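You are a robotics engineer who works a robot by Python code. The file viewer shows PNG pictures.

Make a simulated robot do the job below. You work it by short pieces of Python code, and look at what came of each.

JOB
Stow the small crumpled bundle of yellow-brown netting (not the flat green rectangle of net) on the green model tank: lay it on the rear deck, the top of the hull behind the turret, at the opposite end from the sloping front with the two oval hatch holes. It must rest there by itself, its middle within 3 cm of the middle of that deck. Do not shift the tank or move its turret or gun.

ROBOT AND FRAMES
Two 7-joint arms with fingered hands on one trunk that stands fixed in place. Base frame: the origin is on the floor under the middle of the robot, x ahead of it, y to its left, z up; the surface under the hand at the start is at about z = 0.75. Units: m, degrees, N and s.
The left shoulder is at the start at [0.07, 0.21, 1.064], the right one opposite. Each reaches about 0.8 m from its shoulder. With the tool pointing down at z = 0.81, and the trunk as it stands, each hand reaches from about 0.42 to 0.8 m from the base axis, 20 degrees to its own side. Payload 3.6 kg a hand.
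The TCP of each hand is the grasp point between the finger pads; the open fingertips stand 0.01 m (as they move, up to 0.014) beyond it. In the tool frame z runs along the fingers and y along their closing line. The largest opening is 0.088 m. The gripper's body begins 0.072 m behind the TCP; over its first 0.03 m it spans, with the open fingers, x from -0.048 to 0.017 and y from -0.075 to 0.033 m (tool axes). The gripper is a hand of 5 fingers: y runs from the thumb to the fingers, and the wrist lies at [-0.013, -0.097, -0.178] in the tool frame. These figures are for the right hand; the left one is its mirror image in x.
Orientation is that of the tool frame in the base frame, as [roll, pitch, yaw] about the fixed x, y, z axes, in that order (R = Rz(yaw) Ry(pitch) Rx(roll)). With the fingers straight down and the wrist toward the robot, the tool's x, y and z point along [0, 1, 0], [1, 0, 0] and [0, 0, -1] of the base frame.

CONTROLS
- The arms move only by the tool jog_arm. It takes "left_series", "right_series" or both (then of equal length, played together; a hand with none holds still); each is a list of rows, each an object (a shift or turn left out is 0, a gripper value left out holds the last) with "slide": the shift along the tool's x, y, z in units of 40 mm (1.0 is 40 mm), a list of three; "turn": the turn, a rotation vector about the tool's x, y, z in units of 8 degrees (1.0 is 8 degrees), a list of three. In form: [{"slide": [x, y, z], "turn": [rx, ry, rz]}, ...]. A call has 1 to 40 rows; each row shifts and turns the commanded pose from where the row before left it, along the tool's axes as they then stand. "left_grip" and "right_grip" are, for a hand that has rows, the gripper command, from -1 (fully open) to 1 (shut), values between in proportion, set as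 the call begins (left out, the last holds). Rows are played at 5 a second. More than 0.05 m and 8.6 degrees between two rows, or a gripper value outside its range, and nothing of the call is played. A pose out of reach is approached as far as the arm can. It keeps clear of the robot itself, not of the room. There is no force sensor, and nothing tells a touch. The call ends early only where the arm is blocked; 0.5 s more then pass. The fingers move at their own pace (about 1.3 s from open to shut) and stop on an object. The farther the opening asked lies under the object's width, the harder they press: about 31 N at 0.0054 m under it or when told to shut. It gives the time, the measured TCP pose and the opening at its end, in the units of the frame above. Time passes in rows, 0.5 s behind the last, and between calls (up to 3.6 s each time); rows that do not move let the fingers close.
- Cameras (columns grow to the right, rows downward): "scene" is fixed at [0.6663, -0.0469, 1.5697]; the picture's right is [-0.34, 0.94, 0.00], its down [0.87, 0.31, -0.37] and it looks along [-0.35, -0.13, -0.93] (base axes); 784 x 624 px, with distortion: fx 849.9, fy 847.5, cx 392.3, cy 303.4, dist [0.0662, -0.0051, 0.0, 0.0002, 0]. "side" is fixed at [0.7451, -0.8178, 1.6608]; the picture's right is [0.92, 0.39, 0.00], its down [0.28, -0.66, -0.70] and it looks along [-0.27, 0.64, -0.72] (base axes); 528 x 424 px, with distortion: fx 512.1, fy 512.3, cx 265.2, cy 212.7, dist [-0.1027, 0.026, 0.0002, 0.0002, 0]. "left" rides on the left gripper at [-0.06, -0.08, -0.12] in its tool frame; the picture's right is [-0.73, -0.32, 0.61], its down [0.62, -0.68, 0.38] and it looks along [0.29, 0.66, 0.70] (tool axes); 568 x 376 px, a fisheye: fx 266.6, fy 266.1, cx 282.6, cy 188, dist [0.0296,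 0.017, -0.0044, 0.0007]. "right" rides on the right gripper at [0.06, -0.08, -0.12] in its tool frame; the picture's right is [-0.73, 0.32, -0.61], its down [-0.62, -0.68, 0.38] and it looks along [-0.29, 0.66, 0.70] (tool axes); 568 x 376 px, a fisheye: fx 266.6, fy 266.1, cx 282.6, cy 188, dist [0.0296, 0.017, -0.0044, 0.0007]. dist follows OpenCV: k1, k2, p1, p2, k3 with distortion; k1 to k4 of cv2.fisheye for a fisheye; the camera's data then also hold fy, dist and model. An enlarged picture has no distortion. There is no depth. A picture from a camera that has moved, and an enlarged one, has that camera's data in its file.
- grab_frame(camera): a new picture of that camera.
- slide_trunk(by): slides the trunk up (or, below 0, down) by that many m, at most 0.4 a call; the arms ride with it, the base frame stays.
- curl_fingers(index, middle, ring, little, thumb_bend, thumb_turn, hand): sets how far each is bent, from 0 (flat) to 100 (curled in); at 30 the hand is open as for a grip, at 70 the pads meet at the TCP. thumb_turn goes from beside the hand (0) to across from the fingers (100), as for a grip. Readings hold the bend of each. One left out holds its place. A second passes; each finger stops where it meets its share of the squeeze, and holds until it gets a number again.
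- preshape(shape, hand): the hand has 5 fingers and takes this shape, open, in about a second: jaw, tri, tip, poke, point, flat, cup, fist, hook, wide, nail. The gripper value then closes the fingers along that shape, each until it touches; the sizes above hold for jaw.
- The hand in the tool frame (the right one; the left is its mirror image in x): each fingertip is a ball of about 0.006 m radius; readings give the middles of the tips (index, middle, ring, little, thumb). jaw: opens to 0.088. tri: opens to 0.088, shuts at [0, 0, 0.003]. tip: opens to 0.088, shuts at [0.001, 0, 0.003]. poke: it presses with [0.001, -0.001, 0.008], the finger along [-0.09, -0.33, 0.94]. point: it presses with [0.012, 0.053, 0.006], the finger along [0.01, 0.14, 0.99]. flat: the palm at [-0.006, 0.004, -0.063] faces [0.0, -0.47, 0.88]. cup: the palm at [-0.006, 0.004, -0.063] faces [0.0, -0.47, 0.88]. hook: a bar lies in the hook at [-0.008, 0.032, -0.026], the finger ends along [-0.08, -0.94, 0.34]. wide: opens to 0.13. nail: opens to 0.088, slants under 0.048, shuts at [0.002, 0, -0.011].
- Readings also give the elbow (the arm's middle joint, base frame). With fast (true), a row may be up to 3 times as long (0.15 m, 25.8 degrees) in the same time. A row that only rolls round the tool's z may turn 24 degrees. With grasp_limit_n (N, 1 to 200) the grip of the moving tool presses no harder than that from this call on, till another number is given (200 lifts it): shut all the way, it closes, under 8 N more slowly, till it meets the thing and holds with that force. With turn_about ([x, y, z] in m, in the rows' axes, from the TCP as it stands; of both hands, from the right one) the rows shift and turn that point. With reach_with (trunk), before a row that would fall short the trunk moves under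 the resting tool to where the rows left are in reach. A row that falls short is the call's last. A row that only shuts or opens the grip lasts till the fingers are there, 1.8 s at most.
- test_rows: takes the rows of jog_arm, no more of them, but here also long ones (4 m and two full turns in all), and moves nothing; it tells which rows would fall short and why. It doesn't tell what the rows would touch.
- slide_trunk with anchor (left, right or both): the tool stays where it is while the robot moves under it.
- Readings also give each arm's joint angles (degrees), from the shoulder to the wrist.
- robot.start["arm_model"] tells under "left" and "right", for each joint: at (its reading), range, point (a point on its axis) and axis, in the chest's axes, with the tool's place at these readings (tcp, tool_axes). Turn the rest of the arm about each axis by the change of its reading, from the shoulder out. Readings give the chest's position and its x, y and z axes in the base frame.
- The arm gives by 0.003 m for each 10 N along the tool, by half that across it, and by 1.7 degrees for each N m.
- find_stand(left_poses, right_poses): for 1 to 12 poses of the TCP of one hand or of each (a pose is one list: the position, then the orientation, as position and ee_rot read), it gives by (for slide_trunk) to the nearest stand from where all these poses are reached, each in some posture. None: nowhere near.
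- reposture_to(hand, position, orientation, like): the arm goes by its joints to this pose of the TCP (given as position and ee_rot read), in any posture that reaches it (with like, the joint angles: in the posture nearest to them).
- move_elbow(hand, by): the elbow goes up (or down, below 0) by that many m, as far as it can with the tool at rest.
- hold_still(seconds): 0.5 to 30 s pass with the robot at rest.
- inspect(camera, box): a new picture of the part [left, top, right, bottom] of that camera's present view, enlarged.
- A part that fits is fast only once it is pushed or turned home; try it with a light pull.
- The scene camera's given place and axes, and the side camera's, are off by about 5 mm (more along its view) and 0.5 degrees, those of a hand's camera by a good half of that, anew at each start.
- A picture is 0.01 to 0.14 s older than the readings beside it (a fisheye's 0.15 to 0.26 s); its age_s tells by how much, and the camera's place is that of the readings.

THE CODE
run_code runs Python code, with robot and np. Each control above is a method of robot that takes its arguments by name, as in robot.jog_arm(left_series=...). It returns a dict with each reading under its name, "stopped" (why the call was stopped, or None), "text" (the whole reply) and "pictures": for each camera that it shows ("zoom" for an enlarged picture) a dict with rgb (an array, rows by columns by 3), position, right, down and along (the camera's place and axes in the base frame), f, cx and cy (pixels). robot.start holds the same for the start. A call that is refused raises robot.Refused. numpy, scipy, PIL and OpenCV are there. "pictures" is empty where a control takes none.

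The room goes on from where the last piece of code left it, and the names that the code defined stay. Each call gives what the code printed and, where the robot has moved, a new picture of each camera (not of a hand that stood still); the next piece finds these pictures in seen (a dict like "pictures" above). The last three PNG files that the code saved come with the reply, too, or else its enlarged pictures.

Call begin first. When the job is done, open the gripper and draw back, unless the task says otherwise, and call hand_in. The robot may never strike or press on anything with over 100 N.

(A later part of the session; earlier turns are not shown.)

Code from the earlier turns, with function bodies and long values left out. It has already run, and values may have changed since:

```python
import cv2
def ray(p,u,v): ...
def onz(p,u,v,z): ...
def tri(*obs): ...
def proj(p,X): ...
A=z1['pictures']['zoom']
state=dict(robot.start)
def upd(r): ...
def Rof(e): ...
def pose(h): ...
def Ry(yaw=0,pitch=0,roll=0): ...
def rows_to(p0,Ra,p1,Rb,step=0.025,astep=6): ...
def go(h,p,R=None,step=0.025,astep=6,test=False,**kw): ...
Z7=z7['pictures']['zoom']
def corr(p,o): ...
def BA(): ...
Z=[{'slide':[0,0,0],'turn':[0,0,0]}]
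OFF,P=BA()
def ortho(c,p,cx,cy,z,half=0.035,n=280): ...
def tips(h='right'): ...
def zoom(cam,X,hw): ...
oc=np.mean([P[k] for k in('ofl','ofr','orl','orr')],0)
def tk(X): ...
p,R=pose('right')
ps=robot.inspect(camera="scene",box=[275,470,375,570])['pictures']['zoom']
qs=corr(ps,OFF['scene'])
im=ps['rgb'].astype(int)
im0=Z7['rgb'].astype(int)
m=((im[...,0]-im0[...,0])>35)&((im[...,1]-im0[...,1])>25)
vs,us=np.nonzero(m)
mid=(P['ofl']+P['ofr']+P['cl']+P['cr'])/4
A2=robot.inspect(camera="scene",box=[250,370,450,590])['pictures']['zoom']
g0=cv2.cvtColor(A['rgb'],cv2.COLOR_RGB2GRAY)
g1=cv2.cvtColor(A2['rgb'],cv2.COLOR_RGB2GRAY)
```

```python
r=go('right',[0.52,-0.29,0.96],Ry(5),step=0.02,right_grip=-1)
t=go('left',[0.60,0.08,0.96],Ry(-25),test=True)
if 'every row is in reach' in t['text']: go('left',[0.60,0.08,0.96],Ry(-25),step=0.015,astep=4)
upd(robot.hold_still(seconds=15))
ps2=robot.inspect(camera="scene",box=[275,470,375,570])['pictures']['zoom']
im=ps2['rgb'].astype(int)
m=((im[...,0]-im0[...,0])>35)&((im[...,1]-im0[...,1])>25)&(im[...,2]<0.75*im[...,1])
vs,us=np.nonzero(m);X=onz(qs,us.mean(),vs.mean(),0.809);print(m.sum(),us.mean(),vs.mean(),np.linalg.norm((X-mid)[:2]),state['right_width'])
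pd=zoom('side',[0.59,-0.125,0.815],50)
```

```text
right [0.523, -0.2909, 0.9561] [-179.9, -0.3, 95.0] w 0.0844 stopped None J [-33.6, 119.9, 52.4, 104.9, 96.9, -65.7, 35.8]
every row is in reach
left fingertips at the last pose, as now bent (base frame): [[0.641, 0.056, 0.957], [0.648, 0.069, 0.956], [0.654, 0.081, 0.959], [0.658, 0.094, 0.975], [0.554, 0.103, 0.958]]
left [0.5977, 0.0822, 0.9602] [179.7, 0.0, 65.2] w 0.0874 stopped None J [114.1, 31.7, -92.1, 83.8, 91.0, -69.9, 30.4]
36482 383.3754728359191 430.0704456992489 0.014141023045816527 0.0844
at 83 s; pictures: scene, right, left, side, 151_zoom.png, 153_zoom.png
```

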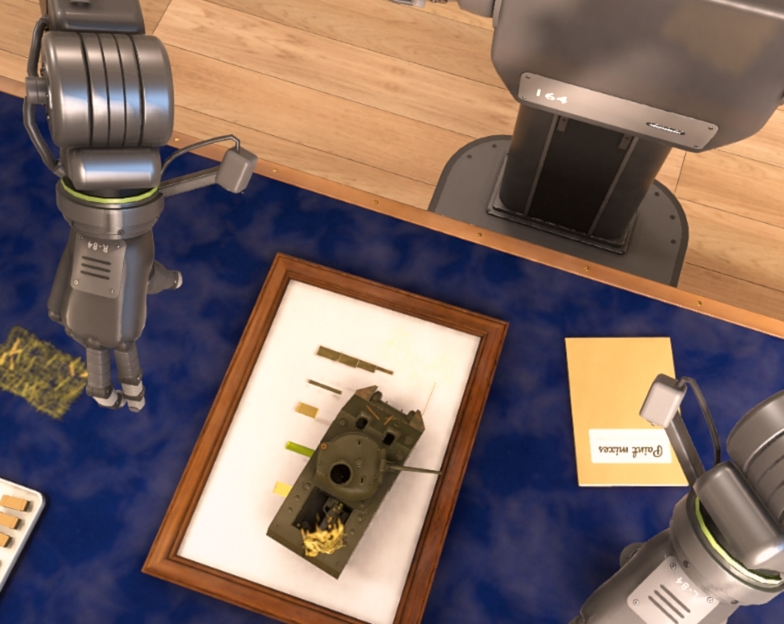

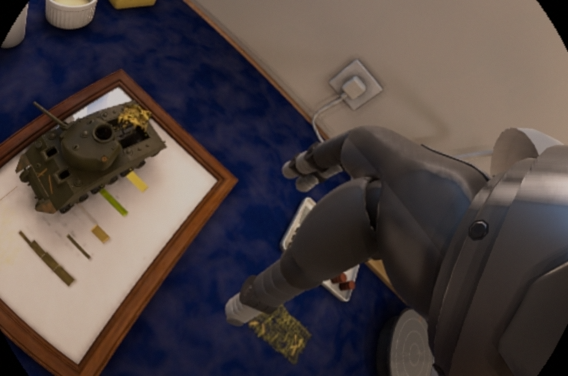

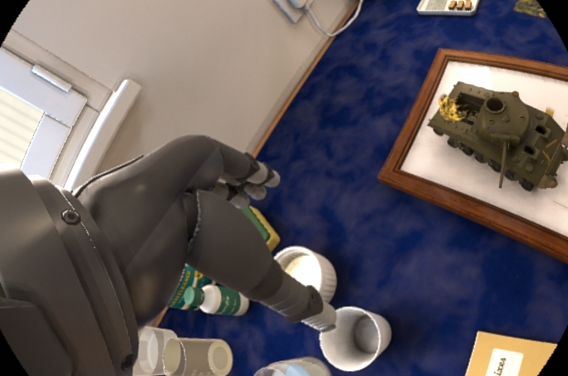

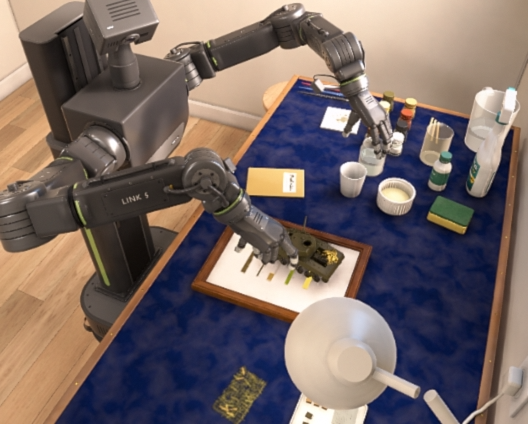

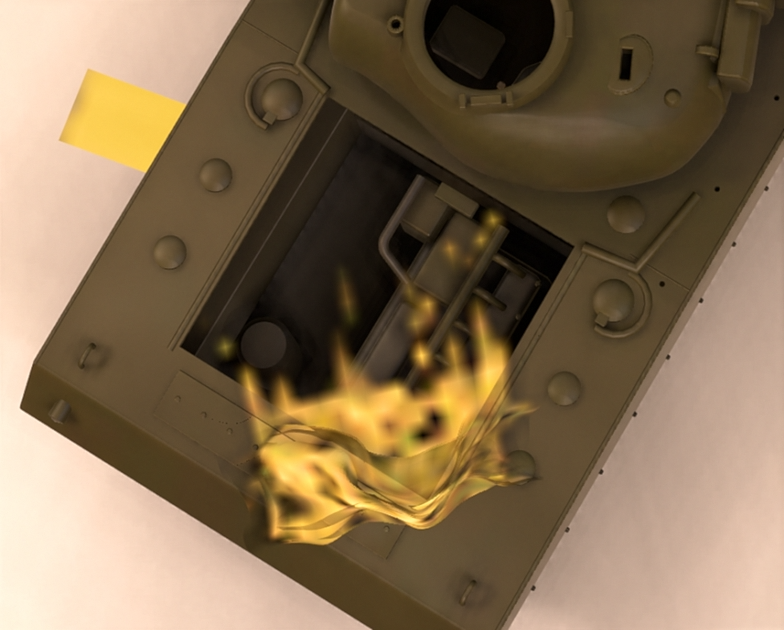

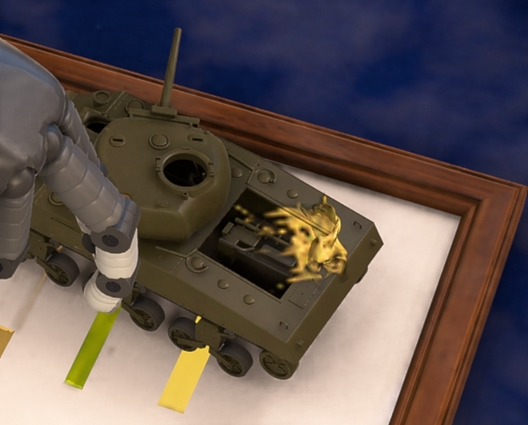

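Request:
hand_in()

```text
Handed in.
```

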